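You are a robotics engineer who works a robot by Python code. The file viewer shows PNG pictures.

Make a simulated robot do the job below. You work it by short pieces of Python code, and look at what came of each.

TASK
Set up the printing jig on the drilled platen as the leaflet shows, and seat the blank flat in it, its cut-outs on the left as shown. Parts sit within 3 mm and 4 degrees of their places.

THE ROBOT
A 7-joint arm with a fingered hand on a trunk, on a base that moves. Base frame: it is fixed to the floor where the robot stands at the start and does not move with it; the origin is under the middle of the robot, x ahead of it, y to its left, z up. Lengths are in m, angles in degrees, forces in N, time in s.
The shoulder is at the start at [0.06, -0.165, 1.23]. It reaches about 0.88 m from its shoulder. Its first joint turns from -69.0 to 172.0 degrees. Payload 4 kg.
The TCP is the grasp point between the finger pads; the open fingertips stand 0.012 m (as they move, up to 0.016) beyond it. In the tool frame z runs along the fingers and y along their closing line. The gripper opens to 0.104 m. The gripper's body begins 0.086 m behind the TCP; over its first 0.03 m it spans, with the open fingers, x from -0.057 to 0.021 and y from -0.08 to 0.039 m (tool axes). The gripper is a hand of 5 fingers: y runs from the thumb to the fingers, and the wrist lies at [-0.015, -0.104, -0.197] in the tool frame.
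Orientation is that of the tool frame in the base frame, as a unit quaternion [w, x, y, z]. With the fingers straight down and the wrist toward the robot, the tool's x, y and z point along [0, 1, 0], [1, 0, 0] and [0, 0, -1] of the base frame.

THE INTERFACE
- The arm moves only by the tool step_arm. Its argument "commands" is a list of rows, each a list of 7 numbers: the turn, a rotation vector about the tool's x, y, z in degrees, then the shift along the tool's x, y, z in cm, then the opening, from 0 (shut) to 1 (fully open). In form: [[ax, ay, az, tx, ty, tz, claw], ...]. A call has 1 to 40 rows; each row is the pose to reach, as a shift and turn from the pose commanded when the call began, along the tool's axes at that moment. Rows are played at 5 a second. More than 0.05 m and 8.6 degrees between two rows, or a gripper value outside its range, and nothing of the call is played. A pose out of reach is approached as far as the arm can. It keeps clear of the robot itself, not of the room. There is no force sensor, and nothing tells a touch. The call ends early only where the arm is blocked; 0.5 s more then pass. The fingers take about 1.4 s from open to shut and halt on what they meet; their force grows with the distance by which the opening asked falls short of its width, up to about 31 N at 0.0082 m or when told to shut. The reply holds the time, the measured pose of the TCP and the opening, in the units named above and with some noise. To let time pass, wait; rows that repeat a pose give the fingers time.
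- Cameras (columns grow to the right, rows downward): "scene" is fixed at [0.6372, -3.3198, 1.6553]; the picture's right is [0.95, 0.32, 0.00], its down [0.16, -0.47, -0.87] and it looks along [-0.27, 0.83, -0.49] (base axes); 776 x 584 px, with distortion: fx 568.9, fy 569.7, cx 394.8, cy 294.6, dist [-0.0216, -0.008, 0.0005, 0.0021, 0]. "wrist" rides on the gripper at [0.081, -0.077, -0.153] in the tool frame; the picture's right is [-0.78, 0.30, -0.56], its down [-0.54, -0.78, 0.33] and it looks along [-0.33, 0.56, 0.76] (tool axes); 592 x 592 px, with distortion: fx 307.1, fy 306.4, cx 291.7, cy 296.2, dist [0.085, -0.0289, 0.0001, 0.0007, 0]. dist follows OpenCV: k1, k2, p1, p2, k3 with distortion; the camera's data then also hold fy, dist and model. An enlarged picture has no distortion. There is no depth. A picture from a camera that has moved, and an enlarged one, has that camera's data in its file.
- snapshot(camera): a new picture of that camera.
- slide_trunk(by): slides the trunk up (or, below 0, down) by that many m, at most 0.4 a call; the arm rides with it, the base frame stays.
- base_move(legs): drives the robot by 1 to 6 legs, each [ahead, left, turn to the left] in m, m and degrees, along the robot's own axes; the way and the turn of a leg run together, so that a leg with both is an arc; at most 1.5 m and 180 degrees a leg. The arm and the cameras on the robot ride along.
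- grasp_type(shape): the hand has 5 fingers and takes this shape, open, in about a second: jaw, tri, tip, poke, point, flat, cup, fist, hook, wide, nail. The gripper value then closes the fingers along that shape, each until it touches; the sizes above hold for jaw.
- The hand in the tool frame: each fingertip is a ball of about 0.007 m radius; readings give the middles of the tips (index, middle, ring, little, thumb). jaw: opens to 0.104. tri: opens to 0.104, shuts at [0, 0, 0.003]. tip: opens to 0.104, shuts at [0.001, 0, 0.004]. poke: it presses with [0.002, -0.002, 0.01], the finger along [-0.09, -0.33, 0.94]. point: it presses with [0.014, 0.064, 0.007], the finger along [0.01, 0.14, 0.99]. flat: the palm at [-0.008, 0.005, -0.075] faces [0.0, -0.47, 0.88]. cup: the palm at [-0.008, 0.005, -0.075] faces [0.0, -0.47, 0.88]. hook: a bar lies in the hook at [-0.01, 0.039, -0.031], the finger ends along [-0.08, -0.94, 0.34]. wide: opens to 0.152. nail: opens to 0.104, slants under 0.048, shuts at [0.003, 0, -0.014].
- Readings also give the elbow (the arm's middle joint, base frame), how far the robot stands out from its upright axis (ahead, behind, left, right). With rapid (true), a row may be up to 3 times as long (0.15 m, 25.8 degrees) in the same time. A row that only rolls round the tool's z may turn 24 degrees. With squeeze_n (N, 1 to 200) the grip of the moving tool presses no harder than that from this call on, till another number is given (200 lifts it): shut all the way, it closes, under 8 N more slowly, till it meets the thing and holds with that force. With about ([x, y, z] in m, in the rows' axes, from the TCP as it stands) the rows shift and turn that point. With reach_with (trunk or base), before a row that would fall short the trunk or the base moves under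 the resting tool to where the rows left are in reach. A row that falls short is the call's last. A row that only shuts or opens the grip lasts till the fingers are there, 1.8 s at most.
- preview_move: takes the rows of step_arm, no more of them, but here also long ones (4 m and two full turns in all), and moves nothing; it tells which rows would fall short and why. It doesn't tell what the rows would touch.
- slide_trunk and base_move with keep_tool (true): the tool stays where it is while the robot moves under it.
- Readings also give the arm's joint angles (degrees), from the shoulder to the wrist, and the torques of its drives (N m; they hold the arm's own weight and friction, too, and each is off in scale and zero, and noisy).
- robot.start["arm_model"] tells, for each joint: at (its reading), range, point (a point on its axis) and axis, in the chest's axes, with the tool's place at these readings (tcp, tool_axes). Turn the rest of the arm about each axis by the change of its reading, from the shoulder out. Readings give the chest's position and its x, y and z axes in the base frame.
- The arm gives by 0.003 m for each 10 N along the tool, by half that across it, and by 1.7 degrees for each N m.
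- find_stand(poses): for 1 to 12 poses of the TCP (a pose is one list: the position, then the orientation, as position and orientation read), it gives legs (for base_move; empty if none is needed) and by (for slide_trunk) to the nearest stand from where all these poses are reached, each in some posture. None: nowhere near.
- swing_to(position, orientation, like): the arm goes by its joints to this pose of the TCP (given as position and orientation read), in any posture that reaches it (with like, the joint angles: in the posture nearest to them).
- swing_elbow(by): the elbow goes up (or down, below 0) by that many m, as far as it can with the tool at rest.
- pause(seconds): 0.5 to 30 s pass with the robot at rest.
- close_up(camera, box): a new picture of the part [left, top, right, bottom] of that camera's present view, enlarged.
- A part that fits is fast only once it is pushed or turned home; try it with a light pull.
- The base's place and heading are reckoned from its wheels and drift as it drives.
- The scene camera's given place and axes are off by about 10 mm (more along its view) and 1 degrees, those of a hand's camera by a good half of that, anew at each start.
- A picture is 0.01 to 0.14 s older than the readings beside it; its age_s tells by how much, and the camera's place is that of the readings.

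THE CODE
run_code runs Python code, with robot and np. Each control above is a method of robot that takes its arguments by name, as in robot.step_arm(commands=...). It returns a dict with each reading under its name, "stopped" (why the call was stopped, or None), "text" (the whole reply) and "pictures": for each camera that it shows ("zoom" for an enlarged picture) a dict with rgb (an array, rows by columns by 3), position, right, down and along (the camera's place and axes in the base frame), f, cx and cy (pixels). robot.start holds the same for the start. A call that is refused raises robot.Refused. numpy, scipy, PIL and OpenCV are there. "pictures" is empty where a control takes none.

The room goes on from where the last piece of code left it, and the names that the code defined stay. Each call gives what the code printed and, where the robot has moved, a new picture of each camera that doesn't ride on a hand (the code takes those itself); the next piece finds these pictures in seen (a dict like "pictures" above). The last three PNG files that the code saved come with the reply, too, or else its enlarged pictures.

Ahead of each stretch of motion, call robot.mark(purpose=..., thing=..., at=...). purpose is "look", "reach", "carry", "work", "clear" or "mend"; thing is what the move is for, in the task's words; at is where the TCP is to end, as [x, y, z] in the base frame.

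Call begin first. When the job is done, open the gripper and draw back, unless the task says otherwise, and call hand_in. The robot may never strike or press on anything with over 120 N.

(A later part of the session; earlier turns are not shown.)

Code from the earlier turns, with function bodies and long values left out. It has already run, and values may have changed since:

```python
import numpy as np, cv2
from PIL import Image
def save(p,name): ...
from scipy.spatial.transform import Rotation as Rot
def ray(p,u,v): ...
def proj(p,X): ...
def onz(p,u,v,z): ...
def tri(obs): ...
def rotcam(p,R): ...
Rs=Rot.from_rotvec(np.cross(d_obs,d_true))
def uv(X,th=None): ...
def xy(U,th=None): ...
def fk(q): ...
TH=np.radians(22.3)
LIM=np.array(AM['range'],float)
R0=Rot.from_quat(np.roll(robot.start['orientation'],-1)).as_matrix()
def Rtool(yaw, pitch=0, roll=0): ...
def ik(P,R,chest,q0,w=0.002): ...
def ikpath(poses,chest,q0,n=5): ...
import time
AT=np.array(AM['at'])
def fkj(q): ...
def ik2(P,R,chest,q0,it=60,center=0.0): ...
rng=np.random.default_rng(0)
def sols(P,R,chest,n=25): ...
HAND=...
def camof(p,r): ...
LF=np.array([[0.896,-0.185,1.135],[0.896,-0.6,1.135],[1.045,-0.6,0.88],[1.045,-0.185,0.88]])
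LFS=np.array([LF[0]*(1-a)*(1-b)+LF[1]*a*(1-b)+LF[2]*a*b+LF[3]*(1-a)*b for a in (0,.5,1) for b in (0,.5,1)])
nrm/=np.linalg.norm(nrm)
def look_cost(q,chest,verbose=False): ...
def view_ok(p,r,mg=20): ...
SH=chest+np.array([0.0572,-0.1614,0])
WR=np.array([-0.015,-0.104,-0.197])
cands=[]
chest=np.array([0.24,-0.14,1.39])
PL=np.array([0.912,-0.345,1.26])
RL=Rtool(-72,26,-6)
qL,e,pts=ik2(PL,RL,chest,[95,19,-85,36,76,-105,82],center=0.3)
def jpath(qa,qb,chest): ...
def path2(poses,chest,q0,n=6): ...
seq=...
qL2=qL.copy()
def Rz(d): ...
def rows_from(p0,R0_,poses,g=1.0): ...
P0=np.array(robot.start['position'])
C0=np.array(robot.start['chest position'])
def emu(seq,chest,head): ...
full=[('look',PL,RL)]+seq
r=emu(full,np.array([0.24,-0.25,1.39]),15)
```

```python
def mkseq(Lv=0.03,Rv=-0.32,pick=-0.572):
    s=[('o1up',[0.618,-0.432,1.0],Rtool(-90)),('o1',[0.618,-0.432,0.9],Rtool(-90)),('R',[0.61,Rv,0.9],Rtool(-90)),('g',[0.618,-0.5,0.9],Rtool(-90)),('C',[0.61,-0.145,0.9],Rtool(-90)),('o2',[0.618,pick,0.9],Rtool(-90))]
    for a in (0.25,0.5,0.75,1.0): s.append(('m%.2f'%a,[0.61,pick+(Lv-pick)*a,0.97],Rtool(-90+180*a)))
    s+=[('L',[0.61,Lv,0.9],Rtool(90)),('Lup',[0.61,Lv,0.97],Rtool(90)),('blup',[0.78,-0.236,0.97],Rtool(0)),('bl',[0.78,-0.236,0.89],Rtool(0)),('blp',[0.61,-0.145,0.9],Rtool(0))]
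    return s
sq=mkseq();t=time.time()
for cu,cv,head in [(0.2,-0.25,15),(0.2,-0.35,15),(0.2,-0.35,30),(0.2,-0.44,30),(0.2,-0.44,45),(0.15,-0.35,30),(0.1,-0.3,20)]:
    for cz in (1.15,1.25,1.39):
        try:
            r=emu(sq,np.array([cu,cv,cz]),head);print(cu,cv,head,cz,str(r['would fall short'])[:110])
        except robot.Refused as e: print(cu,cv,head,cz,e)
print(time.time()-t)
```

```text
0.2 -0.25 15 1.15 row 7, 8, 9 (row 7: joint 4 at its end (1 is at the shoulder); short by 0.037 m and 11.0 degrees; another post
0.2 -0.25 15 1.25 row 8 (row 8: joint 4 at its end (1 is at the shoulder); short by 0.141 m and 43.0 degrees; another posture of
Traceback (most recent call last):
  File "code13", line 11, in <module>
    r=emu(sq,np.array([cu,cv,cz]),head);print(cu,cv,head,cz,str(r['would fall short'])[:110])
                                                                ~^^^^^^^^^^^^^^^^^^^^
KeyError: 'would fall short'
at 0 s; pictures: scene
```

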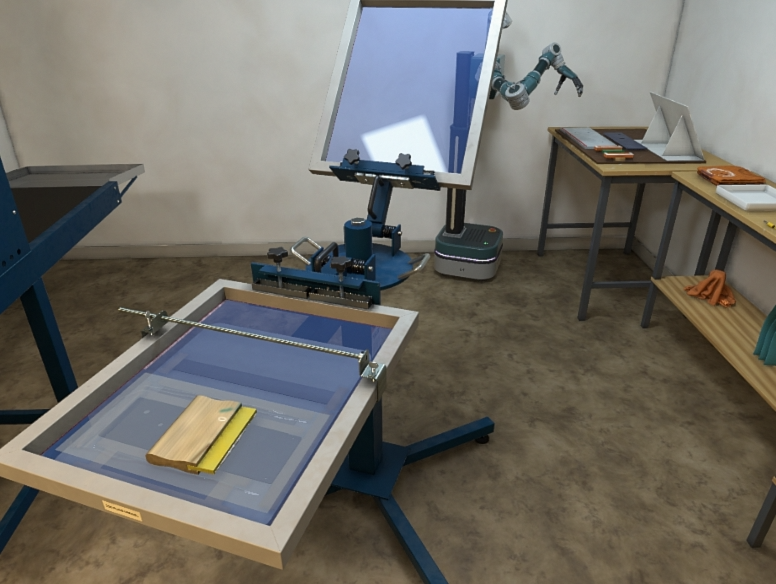

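```python
print(r['text'])
for cu,cv,head in [(0.2,-0.25,15),(0.2,-0.25,0),(0.2,-0.35,0),(0.2,-0.35,15),(0.2,-0.35,30),(0.2,-0.44,30),(0.15,-0.35,15),(0.15,-0.35,30),(0.1,-0.3,20),(0.1,-0.2,0)]:
    for cz in (1.23,1.32,1.40):
        try:
            r=emu(sq,np.array([cu,cv,cz]),head);print(cu,cv,head,cz,str(r.get('would fall short','OK'))[:100])
        except robot.Refused as e: print(cu,cv,head,cz,e)
```

```text
every row is in reach
fingertips at the last pose, as now bent (base frame): [[0.484, -0.017, 0.737], [0.48, -0.034, 0.736], [0.476, -0.051, 0.74], [0.47, -0.064, 0.759], [0.369, 0.007, 0.737]]
0.2 -0.25 15 1.23 row 7, 8, 9 (row 7: joint 4 at its end (1 is at the shoulder); short by 0.01 m and 3.0 degrees; anot
0.2 -0.25 15 1.32 OK
0.2 -0.25 15 1.4 row 9 (row 9: joint 3, 5 at its end (1 is at the shoulder); short by 0.066 m and 20.0 degrees; anoth
0.2 -0.25 0 1.23 OK
0.2 -0.25 0 1.32 OK
0.2 -0.25 0 1.4 row 11 (row 11: joint 2, 3, 5 at its end (1 is at the shoulder); short by 0.026 m and 1.0 degrees; a
0.2 -0.35 0 1.23 row 5, 10, 11, 12, 13 (row 5: joint 2, 6 at its end (1 is at the shoulder); short by 0.005 m and 0.0
0.2 -0.35 0 1.32 row 5, 10, 11, 12, 13 (row 5: joint 2, 6 at its end (1 is at the shoulder); short by 0.012 m and 0.0
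0.2 -0.35 0 1.4 row 5, 10, 11, 12, 13 (row 5: the arm would meet the robot's body; short by 0.034 m and 0.0 degrees;
0.2 -0.35 15 1.23 row 10, 11, 12 (row 10: joint 7 at its end (1 is at the shoulder); short by 0.004 m and 1.0 degrees;
0.2 -0.35 15 1.32 row 11, 12 (row 11: joint 7 at its end (1 is at the shoulder); short by 0.071 m and 1.0 degrees; ano
0.2 -0.35 15 1.4 row 10, 11, 12 (row 10: joint 7 at its end (1 is at the shoulder); short by 0.009 m and 3.0 degrees;
0.2 -0.35 30 1.23 row 7, 8 (row 7: joint 4 at its end (1 is at the shoulder); short by 0.052 m and 15.0 degrees; anoth
0.2 -0.35 30 1.32 OK
0.2 -0.35 30 1.4 OK
0.2 -0.44 30 1.23 row 11, 12 (row 11: joint 7 at its end (1 is at the shoulder); short by 0.047 m and 0.0 degrees; ano
0.2 -0.44 30 1.32 row 10, 11, 12 (row 10: joint 7 at its end (1 is at the shoulder); short by 0.003 m and 1.0 degrees;
0.2 -0.44 30 1.4 row 10, 11, 12 (row 10: joint 7 at its end (1 is at the shoulder); short by 0.009 m and 3.0 degrees;
0.15 -0.35 15 1.23 row 10, 11, 12, 13 (row 10: joint 7 at its end (1 is at the shoulder); short by 0.025 m and 7.0 degr
0.15 -0.35 15 1.32 row 10, 11, 12, 13 (row 10: joint 7 at its end (1 is at the shoulder); short by 0.026 m and 8.0 degr
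0.15 -0.35 15 1.4 row 10, 11, 12, 13 (row 10: joint 7 at its end (1 is at the shoulder); short by 0.029 m and 9.0 degr
0.15 -0.35 30 1.23 row 10, 11, 12 (row 10: joint 7 at its end (1 is at the shoulder); short by 0.008 m and 2.0 degrees;
0.15 -0.35 30 1.32 row 10, 11, 12 (row 10: joint 7 at its end (1 is at the shoulder); short by 0.008 m and 2.0 degrees;
0.15 -0.35 30 1.4 row 10, 11, 12 (row 10: joint 7 at its end (1 is at the shoulder); short by 0.011 m and 3.0 degrees;
0.1 -0.3 20 1.23 row 10, 11, 12, 13 (row 10: joint 7 at its end (1 is at the shoulder); short by 0.036 m and 12.0 deg
0.1 -0.3 20 1.32 row 10, 11, 12, 13 (row 10: joint 7 at its end (1 is at the shoulder); short by 0.036 m and 11.0 deg
0.1 -0.3 20 1.4 row 10, 11, 12, 13 (row 10: joint 7 at its end (1 is at the shoulder); short by 0.039 m and 12.0 deg
0.1 -0.2 0 1.23 row 10, 11, 12, 13 (row 10: joint 7 at its end (1 is at the shoulder); short by 0.065 m and 19.0 deg
0.1 -0.2 0 1.32 row 11, 12, 13 (row 11: joint 3, 5 at its end (1 is at the shoulder); short by 0.071 m and 1.0 degre
0.1 -0.2 0 1.4 row 10, 11, 12, 13 (row 10: joint 3, 5 at its end (1 is at the shoulder); short by 0.026 m and 8.0 d
at 0 s; pictures: scene
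```

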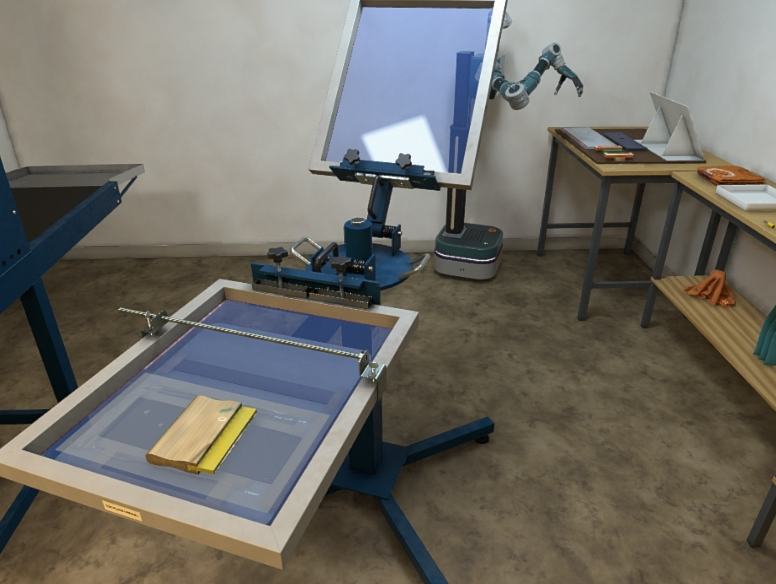

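```python
def mkseq2(Lv=0.03,Rv=-0.32,pick=-0.572,first=False):
    s=[('look',PL,RL),('up',[0.618,-0.432,1.1],Rtool(-90))]
    if not first: s+=[('o1',[0.618,-0.432,0.9],Rtool(-90)),('R',[0.61,Rv,0.9],Rtool(-90)),('g',[0.618,-0.5,0.9],Rtool(-90)),('C',[0.61,-0.145,0.9],Rtool(-90))]
    s+=[('o2',[0.618,pick,0.9],Rtool(-90))]
    for a in (0.25,0.5,0.75,1.0): s.append(('m%.2f'%a,[0.61,pick+(Lv-pick)*a,0.97],Rtool(-90-180*a)))
    s+=[('L',[0.61,Lv,0.9],Rtool(90)),('Lup',[0.61,Lv,0.97],Rtool(90))]
    if first: s+=[('o2',[0.618,-0.572,0.9],Rtool(90)),('R',[0.61,Rv,0.9],Rtool(90)),('g',[0.618,-0.5,0.9],Rtool(90)),('C',[0.61,-0.145,0.9],Rtool(90))]
    return s
path2(mkseq2(pick=-0.432,first=True),np.array([0.24,-0.14,1.39]),qL2)
for cu,cv,head in [(0.24,-0.14,0),(0.24,-0.05,0),(0.24,-0.2,0),(0.24,-0.25,10),(0.27,-0.14,0)]:
    for cz in (1.32,1.40):
      for first in (True,False):
        try:
            r=emu(mkseq2(pick=-0.432 if first else -0.572,first=first),np.array([cu,cv,cz]),head);print(cu,cv,head,cz,first,str(r.get('would fall short','OK'))[:120])
        except robot.Refused as e: print(cu,cv,head,cz,e)
```

```text
look     [ 104.   24. -105.   45.  -86.   98.  -93.] 0.0 margin 16 elbow [ 0.61 -0.42  1.46]
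up       [  97.   63. -117.  129. -116.  106.  -23.] 0.0 margin 9 elbow [ 0.47 -0.6   1.4 ]
o2       [  64.   53. -113.  107. -136.   91.  -18.] 0.0 margin 11 elbow [ 0.49 -0.56  1.29]
m0.25    [  77.   37. -114.  103.  -92.   96.   24.] 0.0 margin 18 elbow [ 0.57 -0.49  1.32]
m0.50    [  71.   30. -103.   92.  -74.   86.   60.] 0.0 margin 21 elbow [ 0.58 -0.45  1.29]
m0.75    [ 61.  27. -91.  94. -80.  66. 103.] 0.0 margin 32 elbow [ 0.57 -0.44  1.24]
m1.00    [  33.   12.  -63.  100. -129.   69.  155.] 0.0 margin 17 elbow [ 0.49 -0.36  1.11]
L        [  23.    9.  -57.   90. -134.   65.  143.] 0.0 margin 22 elbow [ 0.44 -0.34  1.08]
Lup      [  26.    8.  -54.  100. -134.   75.  149.] 0.0 margin 23 elbow [ 0.46 -0.34  1.09]
o2       [ 18.  65. -40.  63. -66.  74.  65.] 0.0 margin 30 elbow [ 0.36 -0.6   1.25]
R        [ 25.  61. -60. 100. -85.  50. 107.] 0.0 margin 44 elbow [ 0.38 -0.59  1.23]
g        [ 25.  69. -57.  78. -61.  61.  73.] 0.0 margin 47 elbow [ 0.37 -0.61  1.27]
C        [  31.   40.  -67.  103. -111.   51.  137.] 0.0 margin 35 elbow [ 0.44 -0.51  1.16]
0.24 -0.14 0 1.32 True row 6, 7, 10, 11, 12, 13 (row 6: joint 3, 7 at its end (1 is at the shoulder); short by 0.016 m and 43.0 degrees; anothe
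0.24 -0.14 0 1.32 False row 10, 11 (row 10: joint 3, 7 at its end (1 is at the shoulder); short by 0.022 m and 49.0 degrees; another posture of 
0.24 -0.14 0 1.4 True row 6, 7, 10, 11, 12, 13 (row 6: joint 3, 5 at its end (1 is at the shoulder); short by 0.041 m and 117.0 degrees; anoth
0.24 -0.14 0 1.4 False row 10, 11 (row 10: joint 3, 5 at its end (1 is at the shoulder); short by 0.06 m and 129.0 degrees; another posture of 
0.24 -0.05 0 1.32 True row 6, 7, 10, 11, 12, 13 (row 6: joint 3, 7 at its end (1 is at the shoulder); short by 0.02 m and 56.0 degrees; another
0.24 -0.05 0 1.32 False row 10, 11 (row 10: joint 3, 7 at its end (1 is at the shoulder); short by 0.029 m and 64.0 degrees; another posture of 
0.24 -0.05 0 1.4 True row 6, 7, 10, 11, 12, 13 (row 6: joint 3, 5 at its end (1 is at the shoulder); short by 0.049 m and 139.0 degrees; anoth
0.24 -0.05 0 1.4 False row 10, 11 (row 10: joint 3, 5 at its end (1 is at the shoulder); short by 0.071 m and 151.0 degrees; another posture of
0.24 -0.2 0 1.32 True row 6, 7, 10, 11, 12, 13 (row 6: joint 3, 5 at its end (1 is at the shoulder); short by 0.005 m and 18.0 degrees; anothe
0.24 -0.2 0 1.32 False row 10, 11 (row 10: joint 3, 5 at its end (1 is at the shoulder); short by 0.017 m and 37.0 degrees; another posture of 
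0.24 -0.2 0 1.4 True row 6, 7, 10, 11, 12, 13 (row 6: joint 3, 5 at its end (1 is at the shoulder); short by 0.008 m and 26.0 degrees; anothe
0.24 -0.2 0 1.4 False row 10, 11 (row 10: joint 3, 5 at its end (1 is at the shoulder); short by 0.053 m and 114.0 degrees; another posture of
0.24 -0.25 10 1.32 True row 5, 6, 7, 10, 11, 12, 13 (row 5: joint 3, 7 at its end (1 is at the shoulder); short by 0.032 m and 89.0 degrees; ano
0.24 -0.25 10 1.32 False row 9, 10, 11 (row 9: joint 4 at its end (1 is at the shoulder); short by 0.093 m and 196.0 degrees; another posture of 
0.24 -0.25 10 1.4 True row 5, 6, 7, 10, 11, 12, 13 (row 5: joint 3, 5 at its end (1 is at the shoulder); short by 0.062 m and 173.0 degrees; an
0.24 -0.25 10 1.4 False row 9, 10, 11 (row 9: joint 3, 5 at its end (1 is at the shoulder); short by 0.092 m and 196.0 degrees; another posture 
0.27 -0.14 0 1.32 True row 6, 7, 10, 11, 12, 13 (row 6: joint 3, 7 at its end (1 is at the shoulder); short by 0.013 m and 37.0 degrees; anothe
0.27 -0.14 0 1.32 False row 10, 11 (row 10: joint 3, 7 at its end (1 is at the shoulder); short by 0.02 m and 42.0 degrees; another posture of t
0.27 -0.14 0 1.4 True row 6, 7, 10, 11, 12, 13 (row 6: joint 3, 5 at its end (1 is at the shoulder); short by 0.043 m and 120.0 degrees; anoth
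0.27 -0.14 0 1.4 False row 10, 11 (row 10: joint 3, 5 at its end (1 is at the shoulder); short by 0.062 m and 134.0 degrees; another posture of
at 0 s; pictures: scene
```

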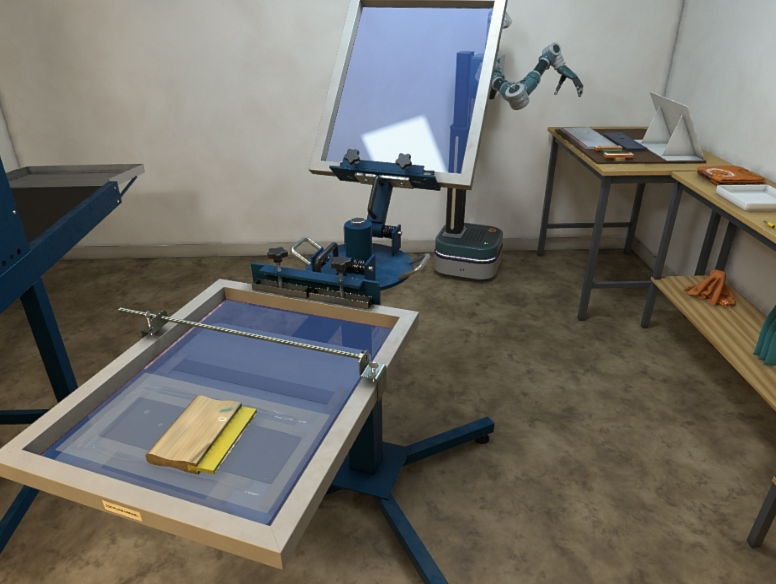

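```python
def rows_from(p0,R0_,poses,g=1.0):
    out=[];prev=np.zeros(3)
    for P,R in poses:
        v=Rot.from_matrix(R0_.T@R).as_rotvec();n=np.linalg.norm(v)
        if n>1e-6:
            alt=v*(1-2*np.pi/n)
            if np.linalg.norm(alt-prev)<np.linalg.norm(v-prev):v=alt
        prev=v
        out.append(list(np.degrees(v))+list(100*R0_.T@(np.array(P)-p0))+[g])
    return out
for cu,cv,head in [(0.24,-0.14,0),(0.24,-0.05,0),(0.24,-0.2,0),(0.24,-0.25,10),(0.27,-0.14,0)]:
    for cz in (1.32,1.40):
      for first in (True,False):
        try:
            r=emu(mkseq2(pick=-0.432 if first else -0.572,first=first),np.array([cu,cv,cz]),head);print(cu,cv,head,cz,first,str(r.get('would fall short','OK'))[:120])
        except robot.Refused as e: print(cu,cv,head,cz,e)
```

```text
0.24 -0.14 0 1.32 True OK
0.24 -0.14 0 1.32 False OK
0.24 -0.14 0 1.4 True OK
0.24 -0.14 0 1.4 False OK
0.24 -0.05 0 1.32 True OK
0.24 -0.05 0 1.32 False OK
0.24 -0.05 0 1.4 True OK
0.24 -0.05 0 1.4 False OK
0.24 -0.2 0 1.32 True OK
0.24 -0.2 0 1.32 False OK
0.24 -0.2 0 1.4 True OK
0.24 -0.2 0 1.4 False OK
0.24 -0.25 10 1.32 True OK
0.24 -0.25 10 1.32 False OK
0.24 -0.25 10 1.4 True OK
0.24 -0.25 10 1.4 False OK
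0.27 -0.14 0 1.32 True OK
0.27 -0.14 0 1.32 False OK
0.27 -0.14 0 1.4 True OK
0.27 -0.14 0 1.4 False OK
at 0 s; pictures: scene
```

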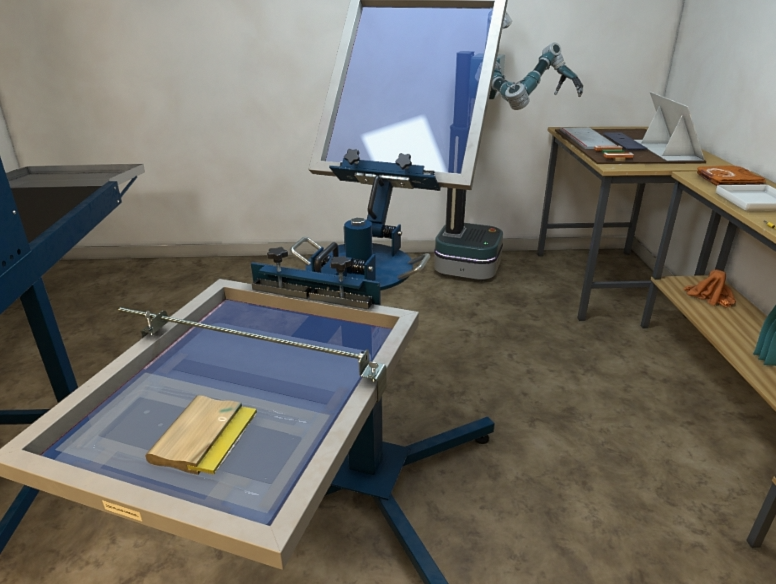

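```python
tgt=xy([0.24,-0.18,0])[:2]-np.array([0.0015,-0.002]);th=TH
M=np.array([[np.sin(th),-(1-np.cos(th))],[1-np.cos(th),np.sin(th)]])/th
leg=np.linalg.solve(M,tgt);print(tgt,leg)
robot.mark(purpose='look',thing='leaflet',at=[float(x) for x in xy(PL)])
r=robot.slide_trunk(by=0.16);print(r['text'])
r=robot.base_move(legs=[[float(leg[0]),float(leg[1]),22.3]]);print(r['text'])
last=r
s=robot.snapshot(camera='wrist');W1=s['pictures']['wrist'];save(W1,'w1.png');print(s.keys())
```

```text
[ 0.2889 -0.0735] [ 0.2709 -0.1288]
clock: 2.6
position: [0.491, -0.1821, 1.3139]
orientation: [-0.002, 0.707, 0.707, 0.0]
gripper_width: 0.1037
shape: jaw
fingertips: [[0.006, 0.0584, 0.0034], [-0.0108, 0.0592, 0.0039], [-0.0285, 0.059, 0.0004], [-0.0436, 0.0571, -0.019], [-0.0002, -0.059, 0.0017]]
joint angles: [69.5, 52.7, -39.4, 123.8, -116.7, 106.0, -127.6]
joint torques: [13.08, 2.02, 4.34, 0.22, -0.64, -0.45, -0.02]
elbow: [0.2693, -0.4257, 1.3264]
trunk travel left (down, up): [-0.885, 0.025]
robot x, y, heading: [0.0015, -0.002, -0.0]
stands out: [0.566, 0.24, 0.24, 0.511]
chest position: [0.003, -0.0047, 1.3893]
chest axes: [[1.0, 0.0, -0.0023], [0.0, 1.0, 0.0031], [0.0023, -0.0031, 1.0]]
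clock: 5.4
position: [0.809, -0.0568, 1.3139]
orientation: [-0.002, 0.557, 0.831, -0.001]
gripper_width: 0.1037
shape: jaw
fingertips: [[0.006, 0.0584, 0.0034], [-0.0108, 0.0592, 0.0039], [-0.0285, 0.059, 0.0004], [-0.0436, 0.0571, -0.019], [-0.0002, -0.059, 0.0017]]
joint angles: [69.5, 52.6, -39.4, 123.6, -116.7, 106.0, -127.7]
joint torques: [13.39, 2.52, 4.78, 0.63, -0.43, -0.45, 0.01]
elbow: [0.7002, -0.3687, 1.3245]
trunk travel left (down, up): [-0.884, 0.026]
robot x, y, heading: [0.2822, -0.0755, 22.4]
stands out: [0.567, 0.24, 0.24, 0.511]
chest position: [0.2913, -0.076, 1.3882]
chest axes: [[0.9256, 0.3785, -0.0027], [-0.3785, 0.9256, 0.0031], [0.0037, -0.0018, 1.0]]
dict_keys(['stopped', 'text', 'taken', 'pictures'])
at 5 s; pictures: scene, w1.png
```

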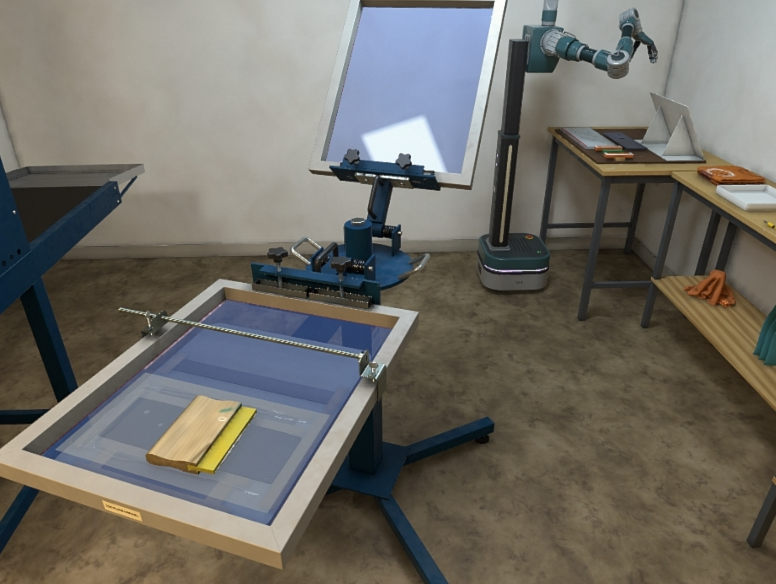

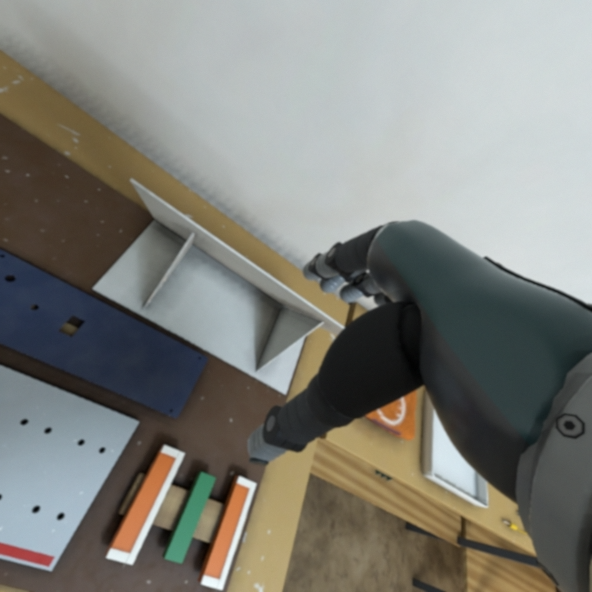

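```python
RT=Rz(22.3)
def pose_of(r):
    q=np.array(r['orientation'],float);return RT.T@np.array(r['position']),RT.T@Rot.from_quat(np.roll(q,-1)).as_matrix()
def tcam(p):
    q=dict(p)
    for k in('position','right','down','along'): q[k]=RT.T@np.array(p[k])
    return q
def ypr(R):
    B=np.array([[0,1,0],[1,0,0],[0,0,-1.]]).T
    return Rot.from_matrix(R@B.T).as_euler('ZYX',degrees=True)
PIC={}
def shot(name,n=1):
    ps=[robot.snapshot(camera='wrist')['pictures']['wrist'] for _ in range(n)]
    p=dict(ps[0])
    for k in('position','right','down','along'): p[k]=np.mean([x[k] for x in ps],0)
    p['rgb']=np.round(np.mean([x['rgb'] for x in ps],0)).astype(np.uint8)
    if n>1: print('cam pos sd',np.std([x['position'] for x in ps],0),'axis sd',np.std([x['along'] for x in ps],0))
    PIC[name]=tcam(p);save(p,name+'.png');return PIC[name]
def zoom(name,box,cam='wrist'):
    p=robot.close_up(camera=cam,box=[int(b) for b in box])['pictures']['zoom']
    if cam=='scene':p=rotcam(p,Rs)
    PIC[name]=tcam(p);save(p,name+'.png');return PIC[name]
p,Rm=pose_of(last);CMD=np.concatenate([p,ypr(Rm),[1.0]]);print(CMD)
def plan(wps,vmax=0.04,wmax=7.5,blend=0.03,ease=True):
    W=np.array([CMD]+[np.array(w,float) for w in wps])
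    # round the corners with quadratic blends, then sample by the row limits
    pts=[W[0]]
    for i in range(1,len(W)-1):
        la=np.linalg.norm(W[i,:3]-W[i-1,:3]);lb=np.linalg.norm(W[i+1,:3]-W[i,:3])
        a=W[i]+(W[i-1]-W[i])*min(0.5,blend/max(la,1e-9));b=W[i]+(W[i+1]-W[i])*min(0.5,blend/max(lb,1e-9))
        pts+=[(1-s)**2*a+2*s*(1-s)*W[i]+s*s*b for s in np.linspace(0,1,9)]
    pts.append(W[-1]);pts=np.array(pts)
    d=[0]
    for a,b in zip(pts[:-1],pts[1:]):
        ang=max(np.degrees(np.linalg.norm(Rot.from_matrix(Rtool(*a[3:6]).T@Rtool(*b[3:6])).as_rotvec())),abs(b[3]-a[3]))
        d.append(d[-1]+max(np.linalg.norm(b[:3]-a[:3])/vmax,ang/wmax,abs(b[6]-a[6])/0.15,1e-6))
    d=np.array(d);L=d[-1]
    if ease and L>1.5:
        n=int(np.ceil(L+1.2));st=np.ones(n);st[0]=0.5;st[-1]=0.35
        if n>4: st[-2]=0.75
        while st.sum()<L: st=np.insert(st,1,1.0)
        s=np.cumsum(st)/st.sum()*L
    else:
        n=max(1,int(np.ceil(L-1e-6)));s=np.arange(1,n+1)/n*L
    return np.stack([np.interp(s,d,pts[:,k]) for k in range(7)],1)
def torows(X):
    rows=rows_from(CMD[:3],Rtool(*CMD[3:6]),[(x[:3],Rtool(*x[3:6])) for x in X])
    for rw,x in zip(rows,X): rw[6]=float(np.clip(x[6],0,1))
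    return [[float(a) for a in rw] for rw in rows]
def prev(X):
    r=robot.preview_move(commands=torows(X));print(len(X),'rows;',r.get('would fall short','in reach'));return 'would fall short' not in r
def play(X,**kw):
    global CMD,last
    r=robot.step_arm(commands=torows(X),**kw);last=r;CMD=np.array(X[-1],float)
    p,Rm=pose_of(r);e=ypr(Rm)-CMD[3:6];e=(e+180)%360-180
    print('stopped',r['stopped'],'| pos',p,'err mm',np.round((p-CMD[:3])*1000,1),'ang err',np.round(e,2),'w',r['gripper_width'],'\n q',r['joint angles'],'tau',r['joint torques'],'chest z',r['chest position'][2])
    return r
def mark(pu,th,X): robot.mark(purpose=pu,thing=th,at=[float(a) for a in RT@np.array(X[:3])])
shot('A',4)
X=plan([[0.905,-0.35,1.265,-72,26,-6,1.0]])
if prev(X):
    mark('look','leaflet',X[-1]);r=play(X);print(r['text']);shot('B',4)
```

```text
[ 0.7269 -0.3595  1.3139  0.0342  0.2227  0.1265  1.    ]
cam pos sd [0. 0. 0.] axis sd [0. 0. 0.]
12 rows; in reach
stopped None | pos [ 0.9049 -0.3483  1.2662] err mm [-0.1  1.7  1.2] ang err [ 0.17 -0.11  0.27] w 0.1035 
 q [97.1, 23.8, -83.5, 50.9, -101.9, 107.4, -86.6] tau [20.49, -0.44, 4.3, 0.49, -0.22, 0.13, -0.05] chest z 1.3871
clock: 9.3
position: [0.9694, 0.0211, 1.2662]
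orientation: [-0.193, 0.909, 0.347, -0.123]
gripper_width: 0.1035
shape: jaw
fingertips: [[0.006, 0.0584, 0.0034], [-0.0108, 0.0592, 0.0039], [-0.0285, 0.059, 0.0004], [-0.0436, 0.0571, -0.019], [-0.0002, -0.059, 0.0017]]
joint angles: [97.1, 23.8, -83.5, 50.9, -101.9, 107.4, -86.6]
joint torques: [20.49, -0.44, 4.3, 0.49, -0.22, 0.13, -0.05]
elbow: [0.7437, -0.1943, 1.4289]
joints allow a turn about the tool's z of: [20.0, -90.0]
trunk travel left (down, up): [-0.884, 0.026]
robot x, y, heading: [0.2824, -0.0756, 22.4]
stands out: [0.72, 0.24, 0.24, 0.356]
chest position: [0.2925, -0.0759, 1.3871]
chest axes: [[0.9256, 0.3785, -0.0035], [-0.3785, 0.9256, 0.0022], [0.0041, -0.0007, 1.0]]
cam pos sd [0. 0. 0.] axis sd [0. 0. 0.]
at 9 s; pictures: scene, A.png, B.png
```

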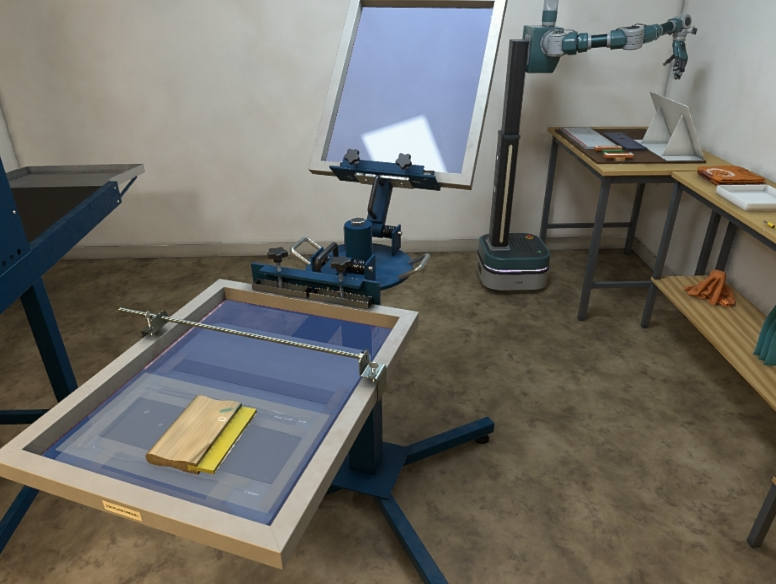

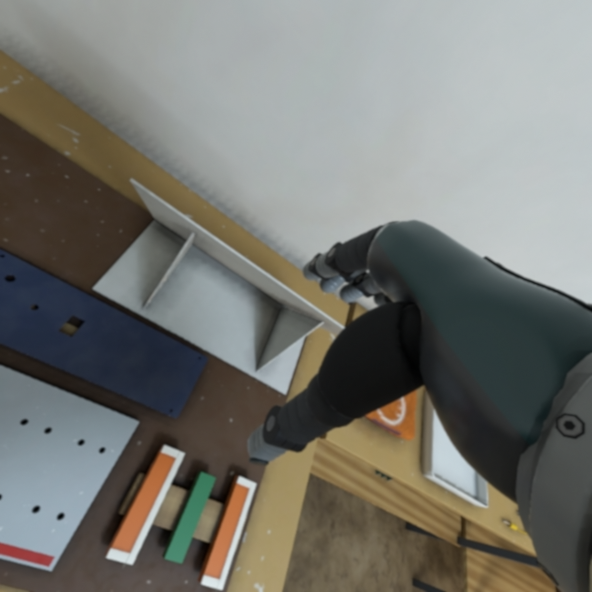

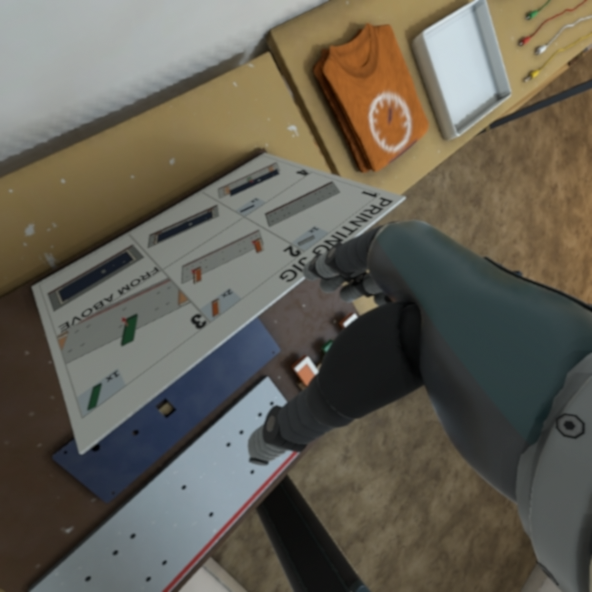

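```python
def tiles(name,x0,y0,x1,y1,size=100,step=88):
    T=[]
    for yy in np.arange(y0,max(y0+1,y1-size+step),step):
        for xx in np.arange(x0,max(x0+1,x1-size+step),step):
            a=int(min(xx,592-size));b=int(min(yy,592-size))
            T.append(tcam(robot.close_up(camera='wrist',box=[a,b,a+size,b+size])['pictures']['zoom']))
    PIC[name]=T;return T
def mosaic(T,O,ex,ey,w,h):
    gx,gy=np.meshgrid(np.arange(w),np.arange(h))
    P=np.array(O)+gx.reshape(-1,1)*np.array(ex)+gy.reshape(-1,1)*np.array(ey)
    acc=np.zeros((h,w,3));ws=np.zeros((h,w))
    for t in T:
        px=proj(t,P).astype(np.float32);H,Wd=t['rgb'].shape[:2]
        mx=px[:,0].reshape(h,w);my=px[:,1].reshape(h,w)
        wt=np.clip(np.minimum(np.minimum(mx,Wd-1-mx),np.minimum(my,H-1-my)),0,30)
        wt=wt*(((P-t['position'])@t['along'])>0).reshape(h,w)
        acc+=cv2.remap(t['rgb'],mx,my,cv2.INTER_CUBIC)*wt[...,None];ws+=wt
    return (acc/np.maximum(ws,1e-6)[...,None]).clip(0,255).astype(np.uint8)
TB=tiles('TB',20,140,420,460)
B_=PIC['B']
c_tl=onz(B_,405,200,1.135);c_tr=onz(B_,81,452,1.135);c_bl=onz(B_,264,152,0.88);c_br=onz(B_,32,286,0.88)
print(c_tl,c_tr,c_bl,c_br)
w,h=1680,1200
img=mosaic(TB,c_tl-(c_tr-c_tl)*0.02-(c_bl-c_tl)*0.02,(c_tr-c_tl)*1.04/w,(c_bl-c_tl)*1.04/h,w,h)
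Image.fromarray(img).save('leaf.png');LEAF=img
```

```text
[ 0.8883 -0.603   1.135 ] [ 0.8956 -0.1895  1.135 ] [ 1.0384 -0.6028  0.88  ] [ 1.0413 -0.1912  0.88  ]
at 9 s; pictures: leaf.png
```

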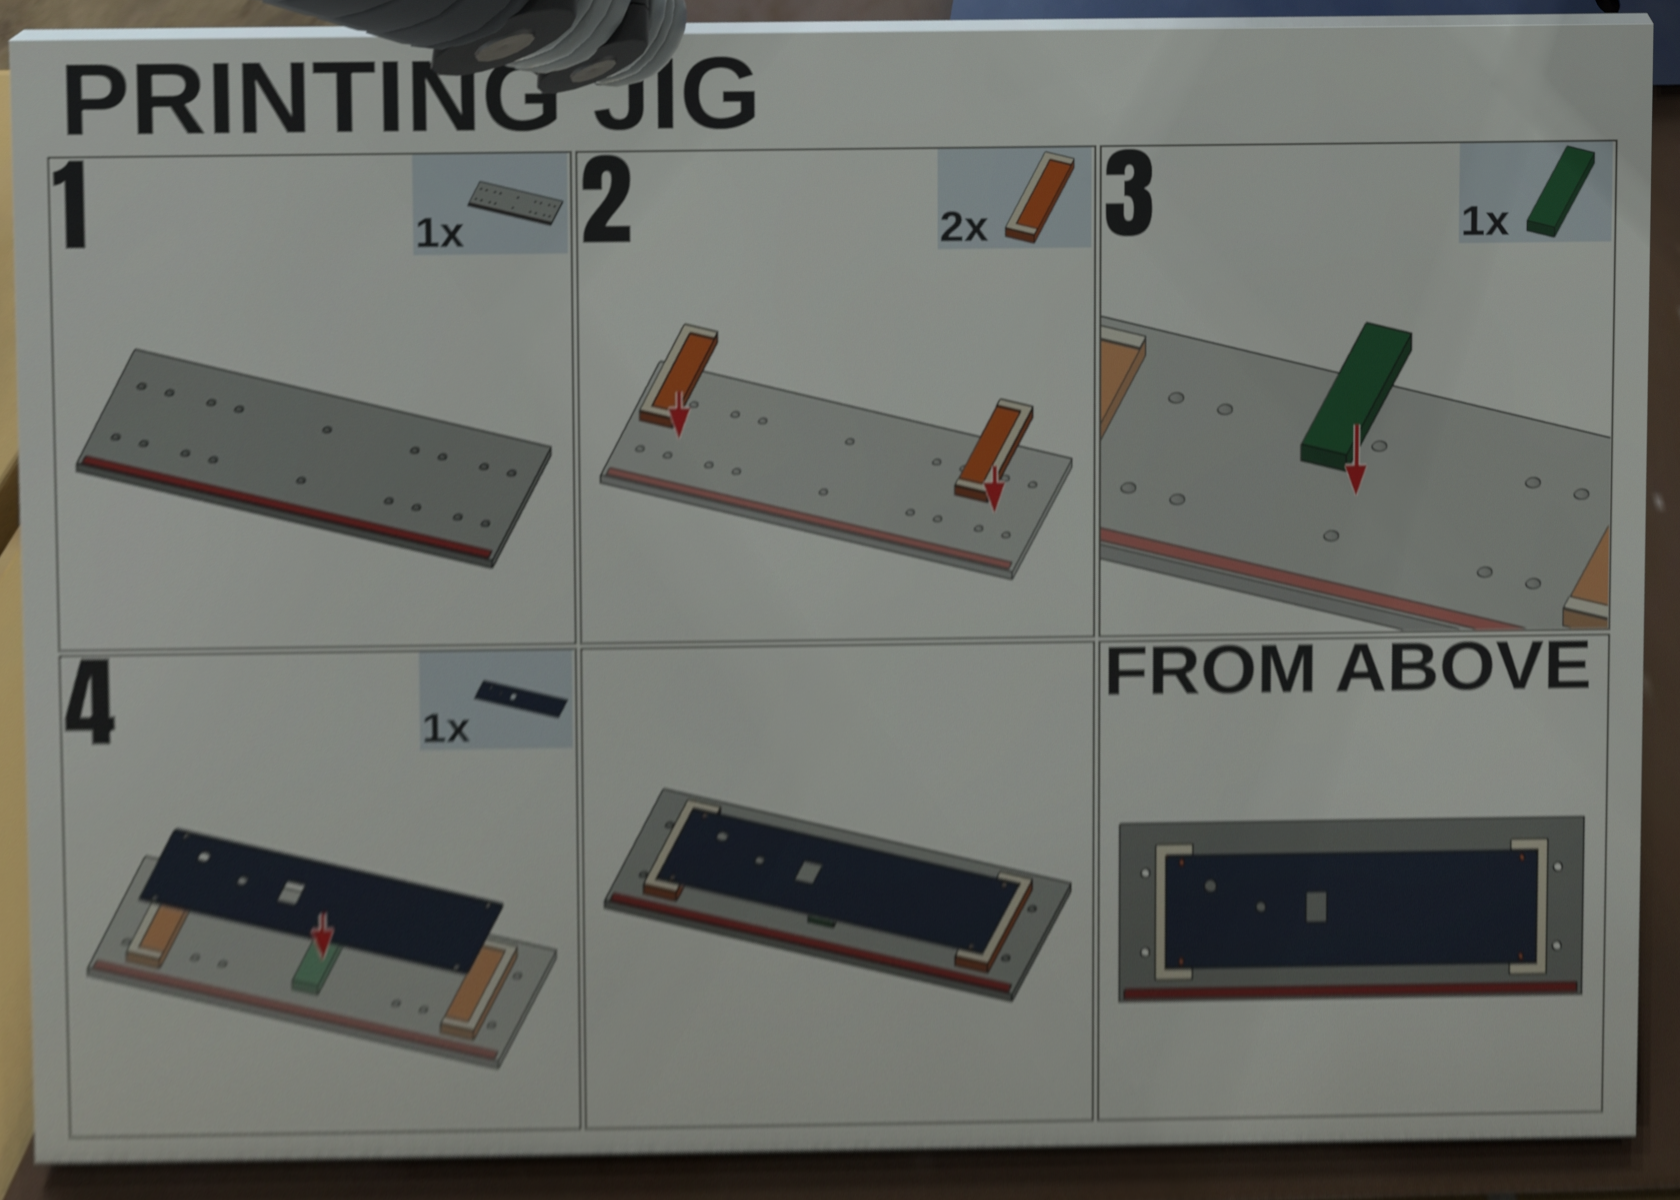

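```python
O_=c_tl-(c_tr-c_tl)*0.02-(c_bl-c_tl)*0.02;ex_=(c_tr-c_tl)*1.04/1680;ey_=(c_bl-c_tl)*1.04/1200
def leafcrop(x0,y0,x1,y1,s,T=TB):
    return mosaic(T,O_+ex_*x0+ey_*y0,ex_/s,ey_/s,int((x1-x0)*s),int((y1-y0)*s))
TB2=tiles('TB2',40,235,160,320,size=64,step=56)
im=leafcrop(1100,790,1610,1030,3.5,TB2);Image.fromarray((im.astype(float)*1.6).clip(0,255).astype(np.uint8)).save('l1.png');TOPV=im
im=leafcrop(580,290,1100,600,3);Image.fromarray((im.astype(float)*1.5).clip(0,255).astype(np.uint8)).save('l2.png')
im=leafcrop(60,770,1100,1090,1.7);Image.fromarray((im.astype(float)*1.5).clip(0,255).astype(np.uint8)).save('l3.png')
TB3=tiles('TB3',20,310,380,592)
```

```text
at 9 s; pictures: l1.png, l2.png, l3.png
```

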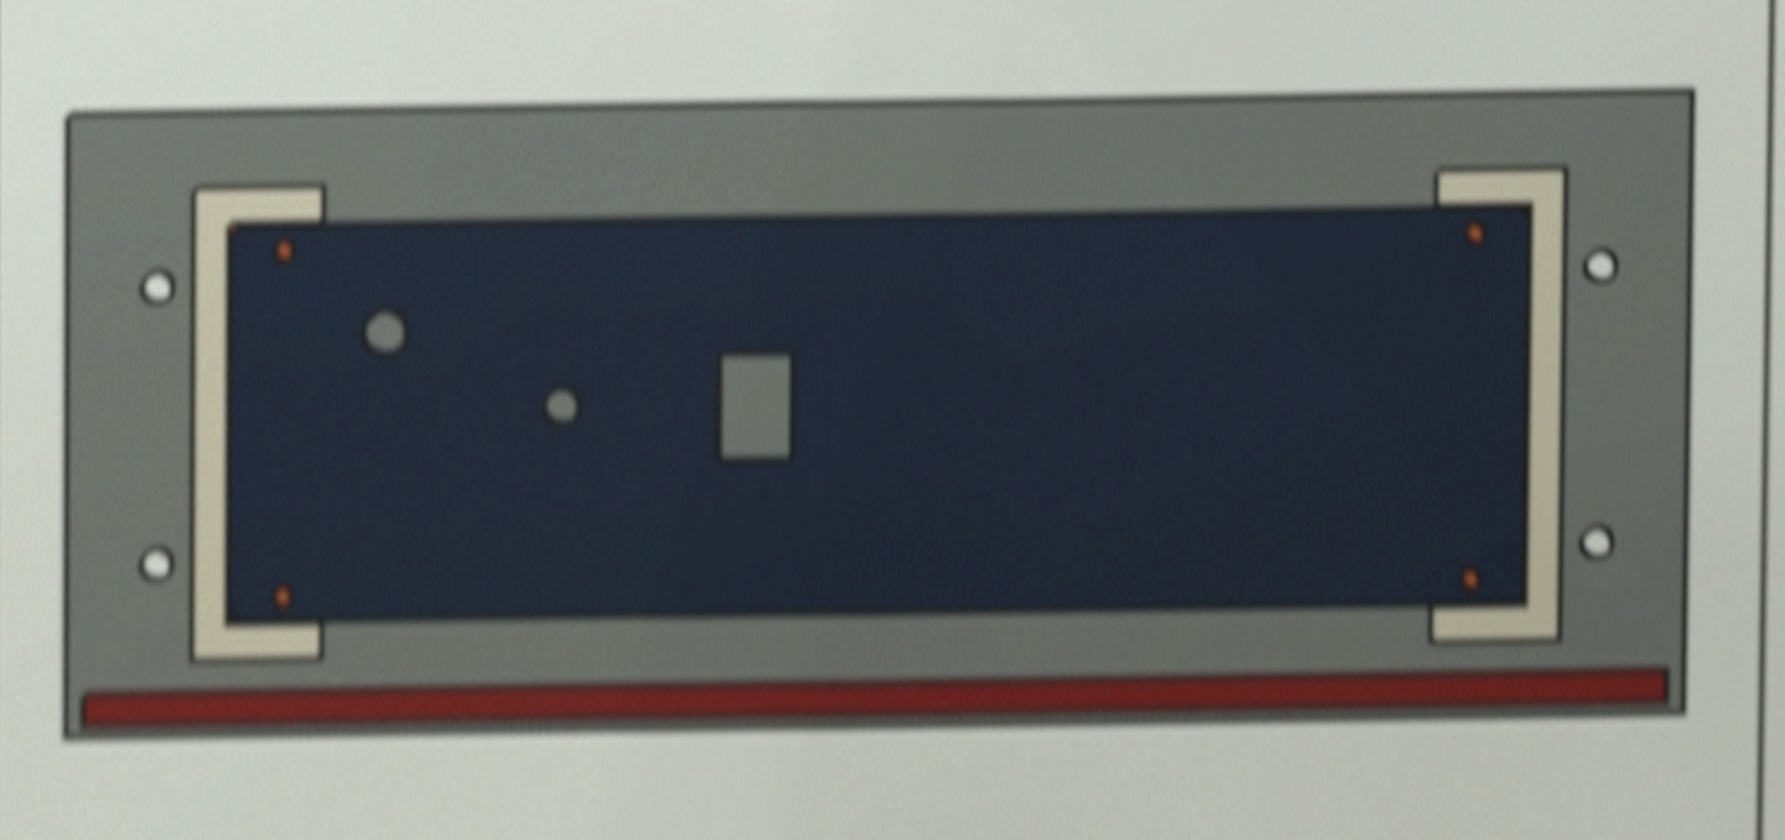

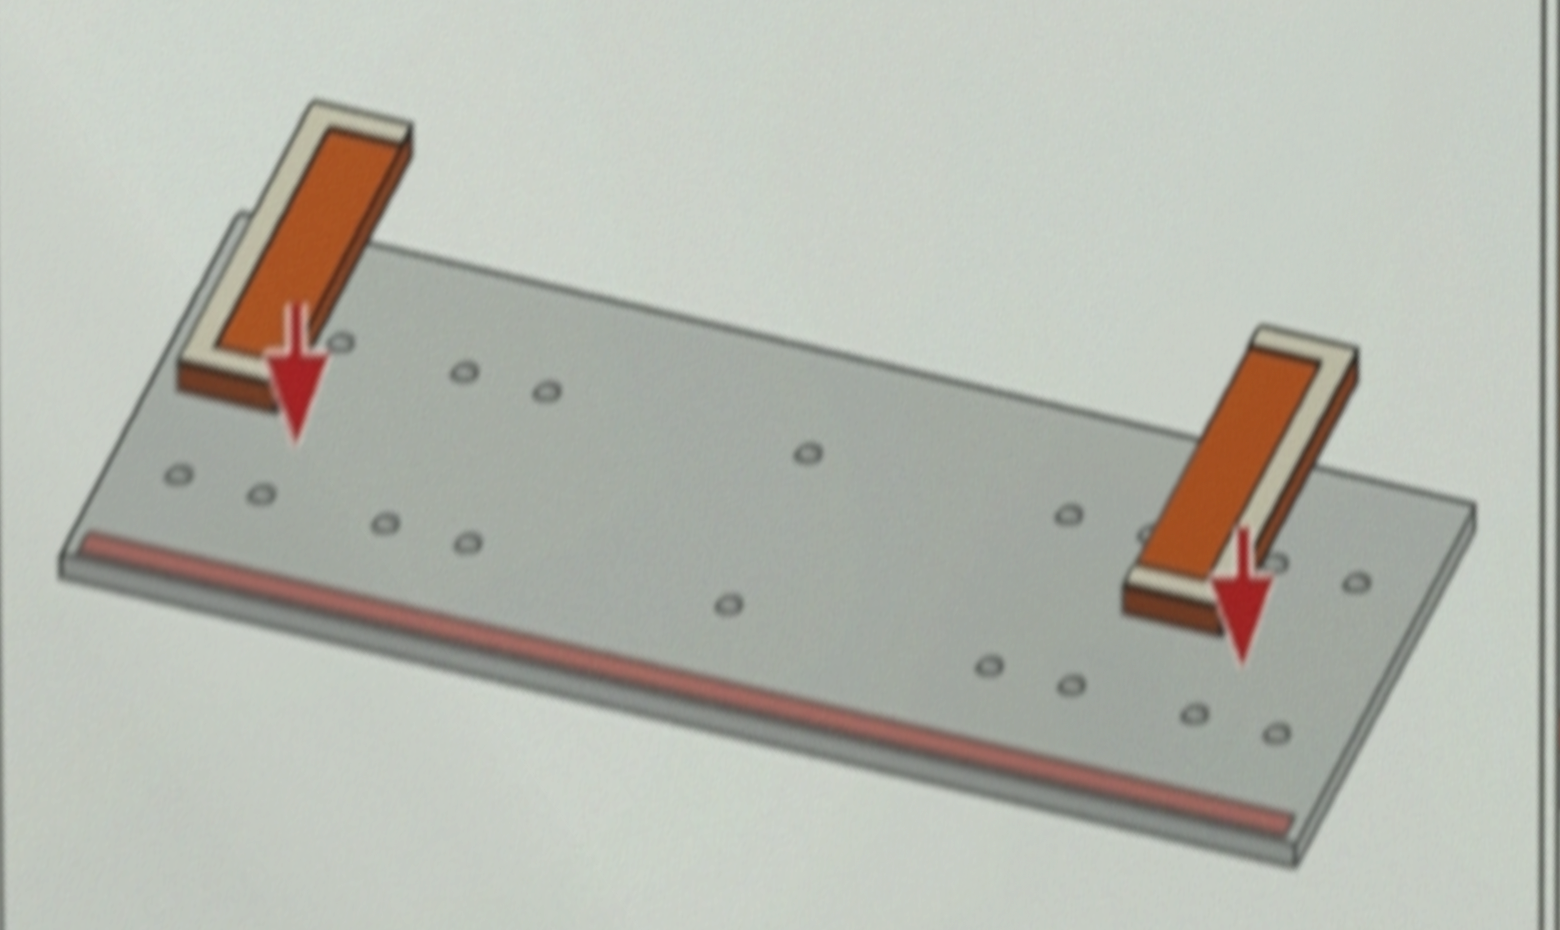

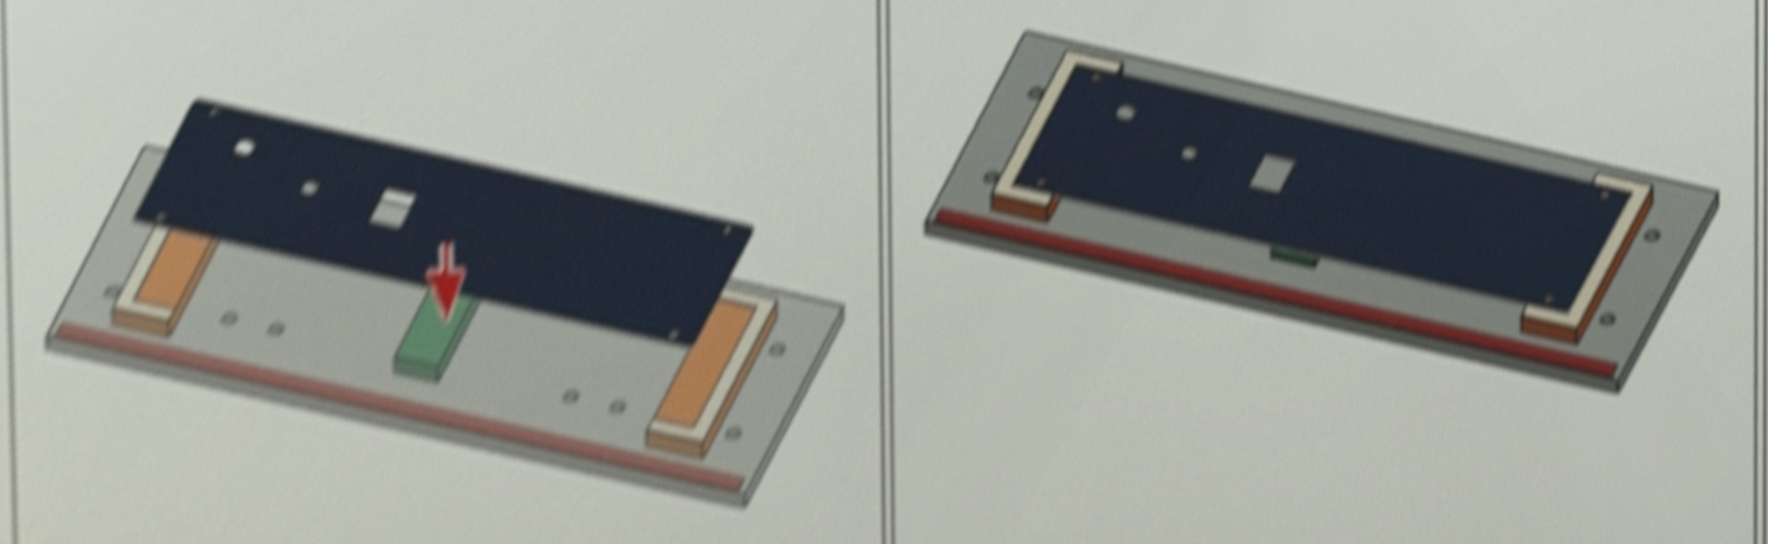

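```python
def ortho(T,z,u0,u1,v0,v1,res=0.0004):
    # rows: u from far to near, columns: v from left to right
    return mosaic(T,[u1,v1,z],[0,-res,0],[-res,0,0],int(round((v1-v0)/res)),int(round((u1-u0)/res)))
im=ortho(TB3,0.888,0.48,0.88,-0.62,0.12);Image.fromarray(im).save('o1.png')
im=ortho([PIC['A']],0.888,0.48,0.88,-0.62,0.12);Image.fromarray(im).save('o2.png')
src=np.float32([[69,114],[1693,90],[1684,714],[65,738]]);dst=np.float32([[50,50],[50+1748,50],[50+1748,50+680],[50,50+680]])
Hh=cv2.getPerspectiveTransform(src,dst);tv=cv2.warpPerspective(TOPV,Hh,(1850,780),flags=cv2.INTER_CUBIC).astype(float).mean(2)
from scipy.signal import find_peaks
def mins(prof,prom=4):
    i,_=find_peaks(-prof,prominence=prom);return np.round([k+0.5*(prof[k-1]-prof[k+1])/(prof[k-1]-2*prof[k]+prof[k+1]) for k in i],1)
print('row rim top',mins(tv[145:160].mean(0)))
print('row rim bot',mins(tv[620:636].mean(0)))
print('row holes',mins(tv[238:243].mean(0)))
print('row holes2',mins(tv[538:543].mean(0)))
print('col left',mins(tv[:,270:310].mean(1)))
print('col right',mins(tv[:,1540:1580].mean(1)))
print('col hole',mins(tv[:,144:150].mean(1)))
```

```text
row rim top [  49.3  183.6  325.2 1521.9 1662.4 1796.2]
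row rim bot [  50.8  184.9  326.4 1521.9 1662.5 1796. ]
row holes [  49.6  129.2  163.   183.8  225.4 1621.4 1662.3 1684.  1717.5 1796.2]
row holes2 [  50.7  130.2  163.9  184.5  226.5 1621.6 1662.6 1683.9 1717.2 1796. ]
col left [ 52.4 129.9 178.2 562.8 600.8 649.8 685.6]
col right [ 52.6 130.6 177.3 564.9 601.5 649.3 684.8]
col hole [ 52.7 220.3 258.  521.9 559.8 713. ]
at 9 s; pictures: o1.png, o2.png
```

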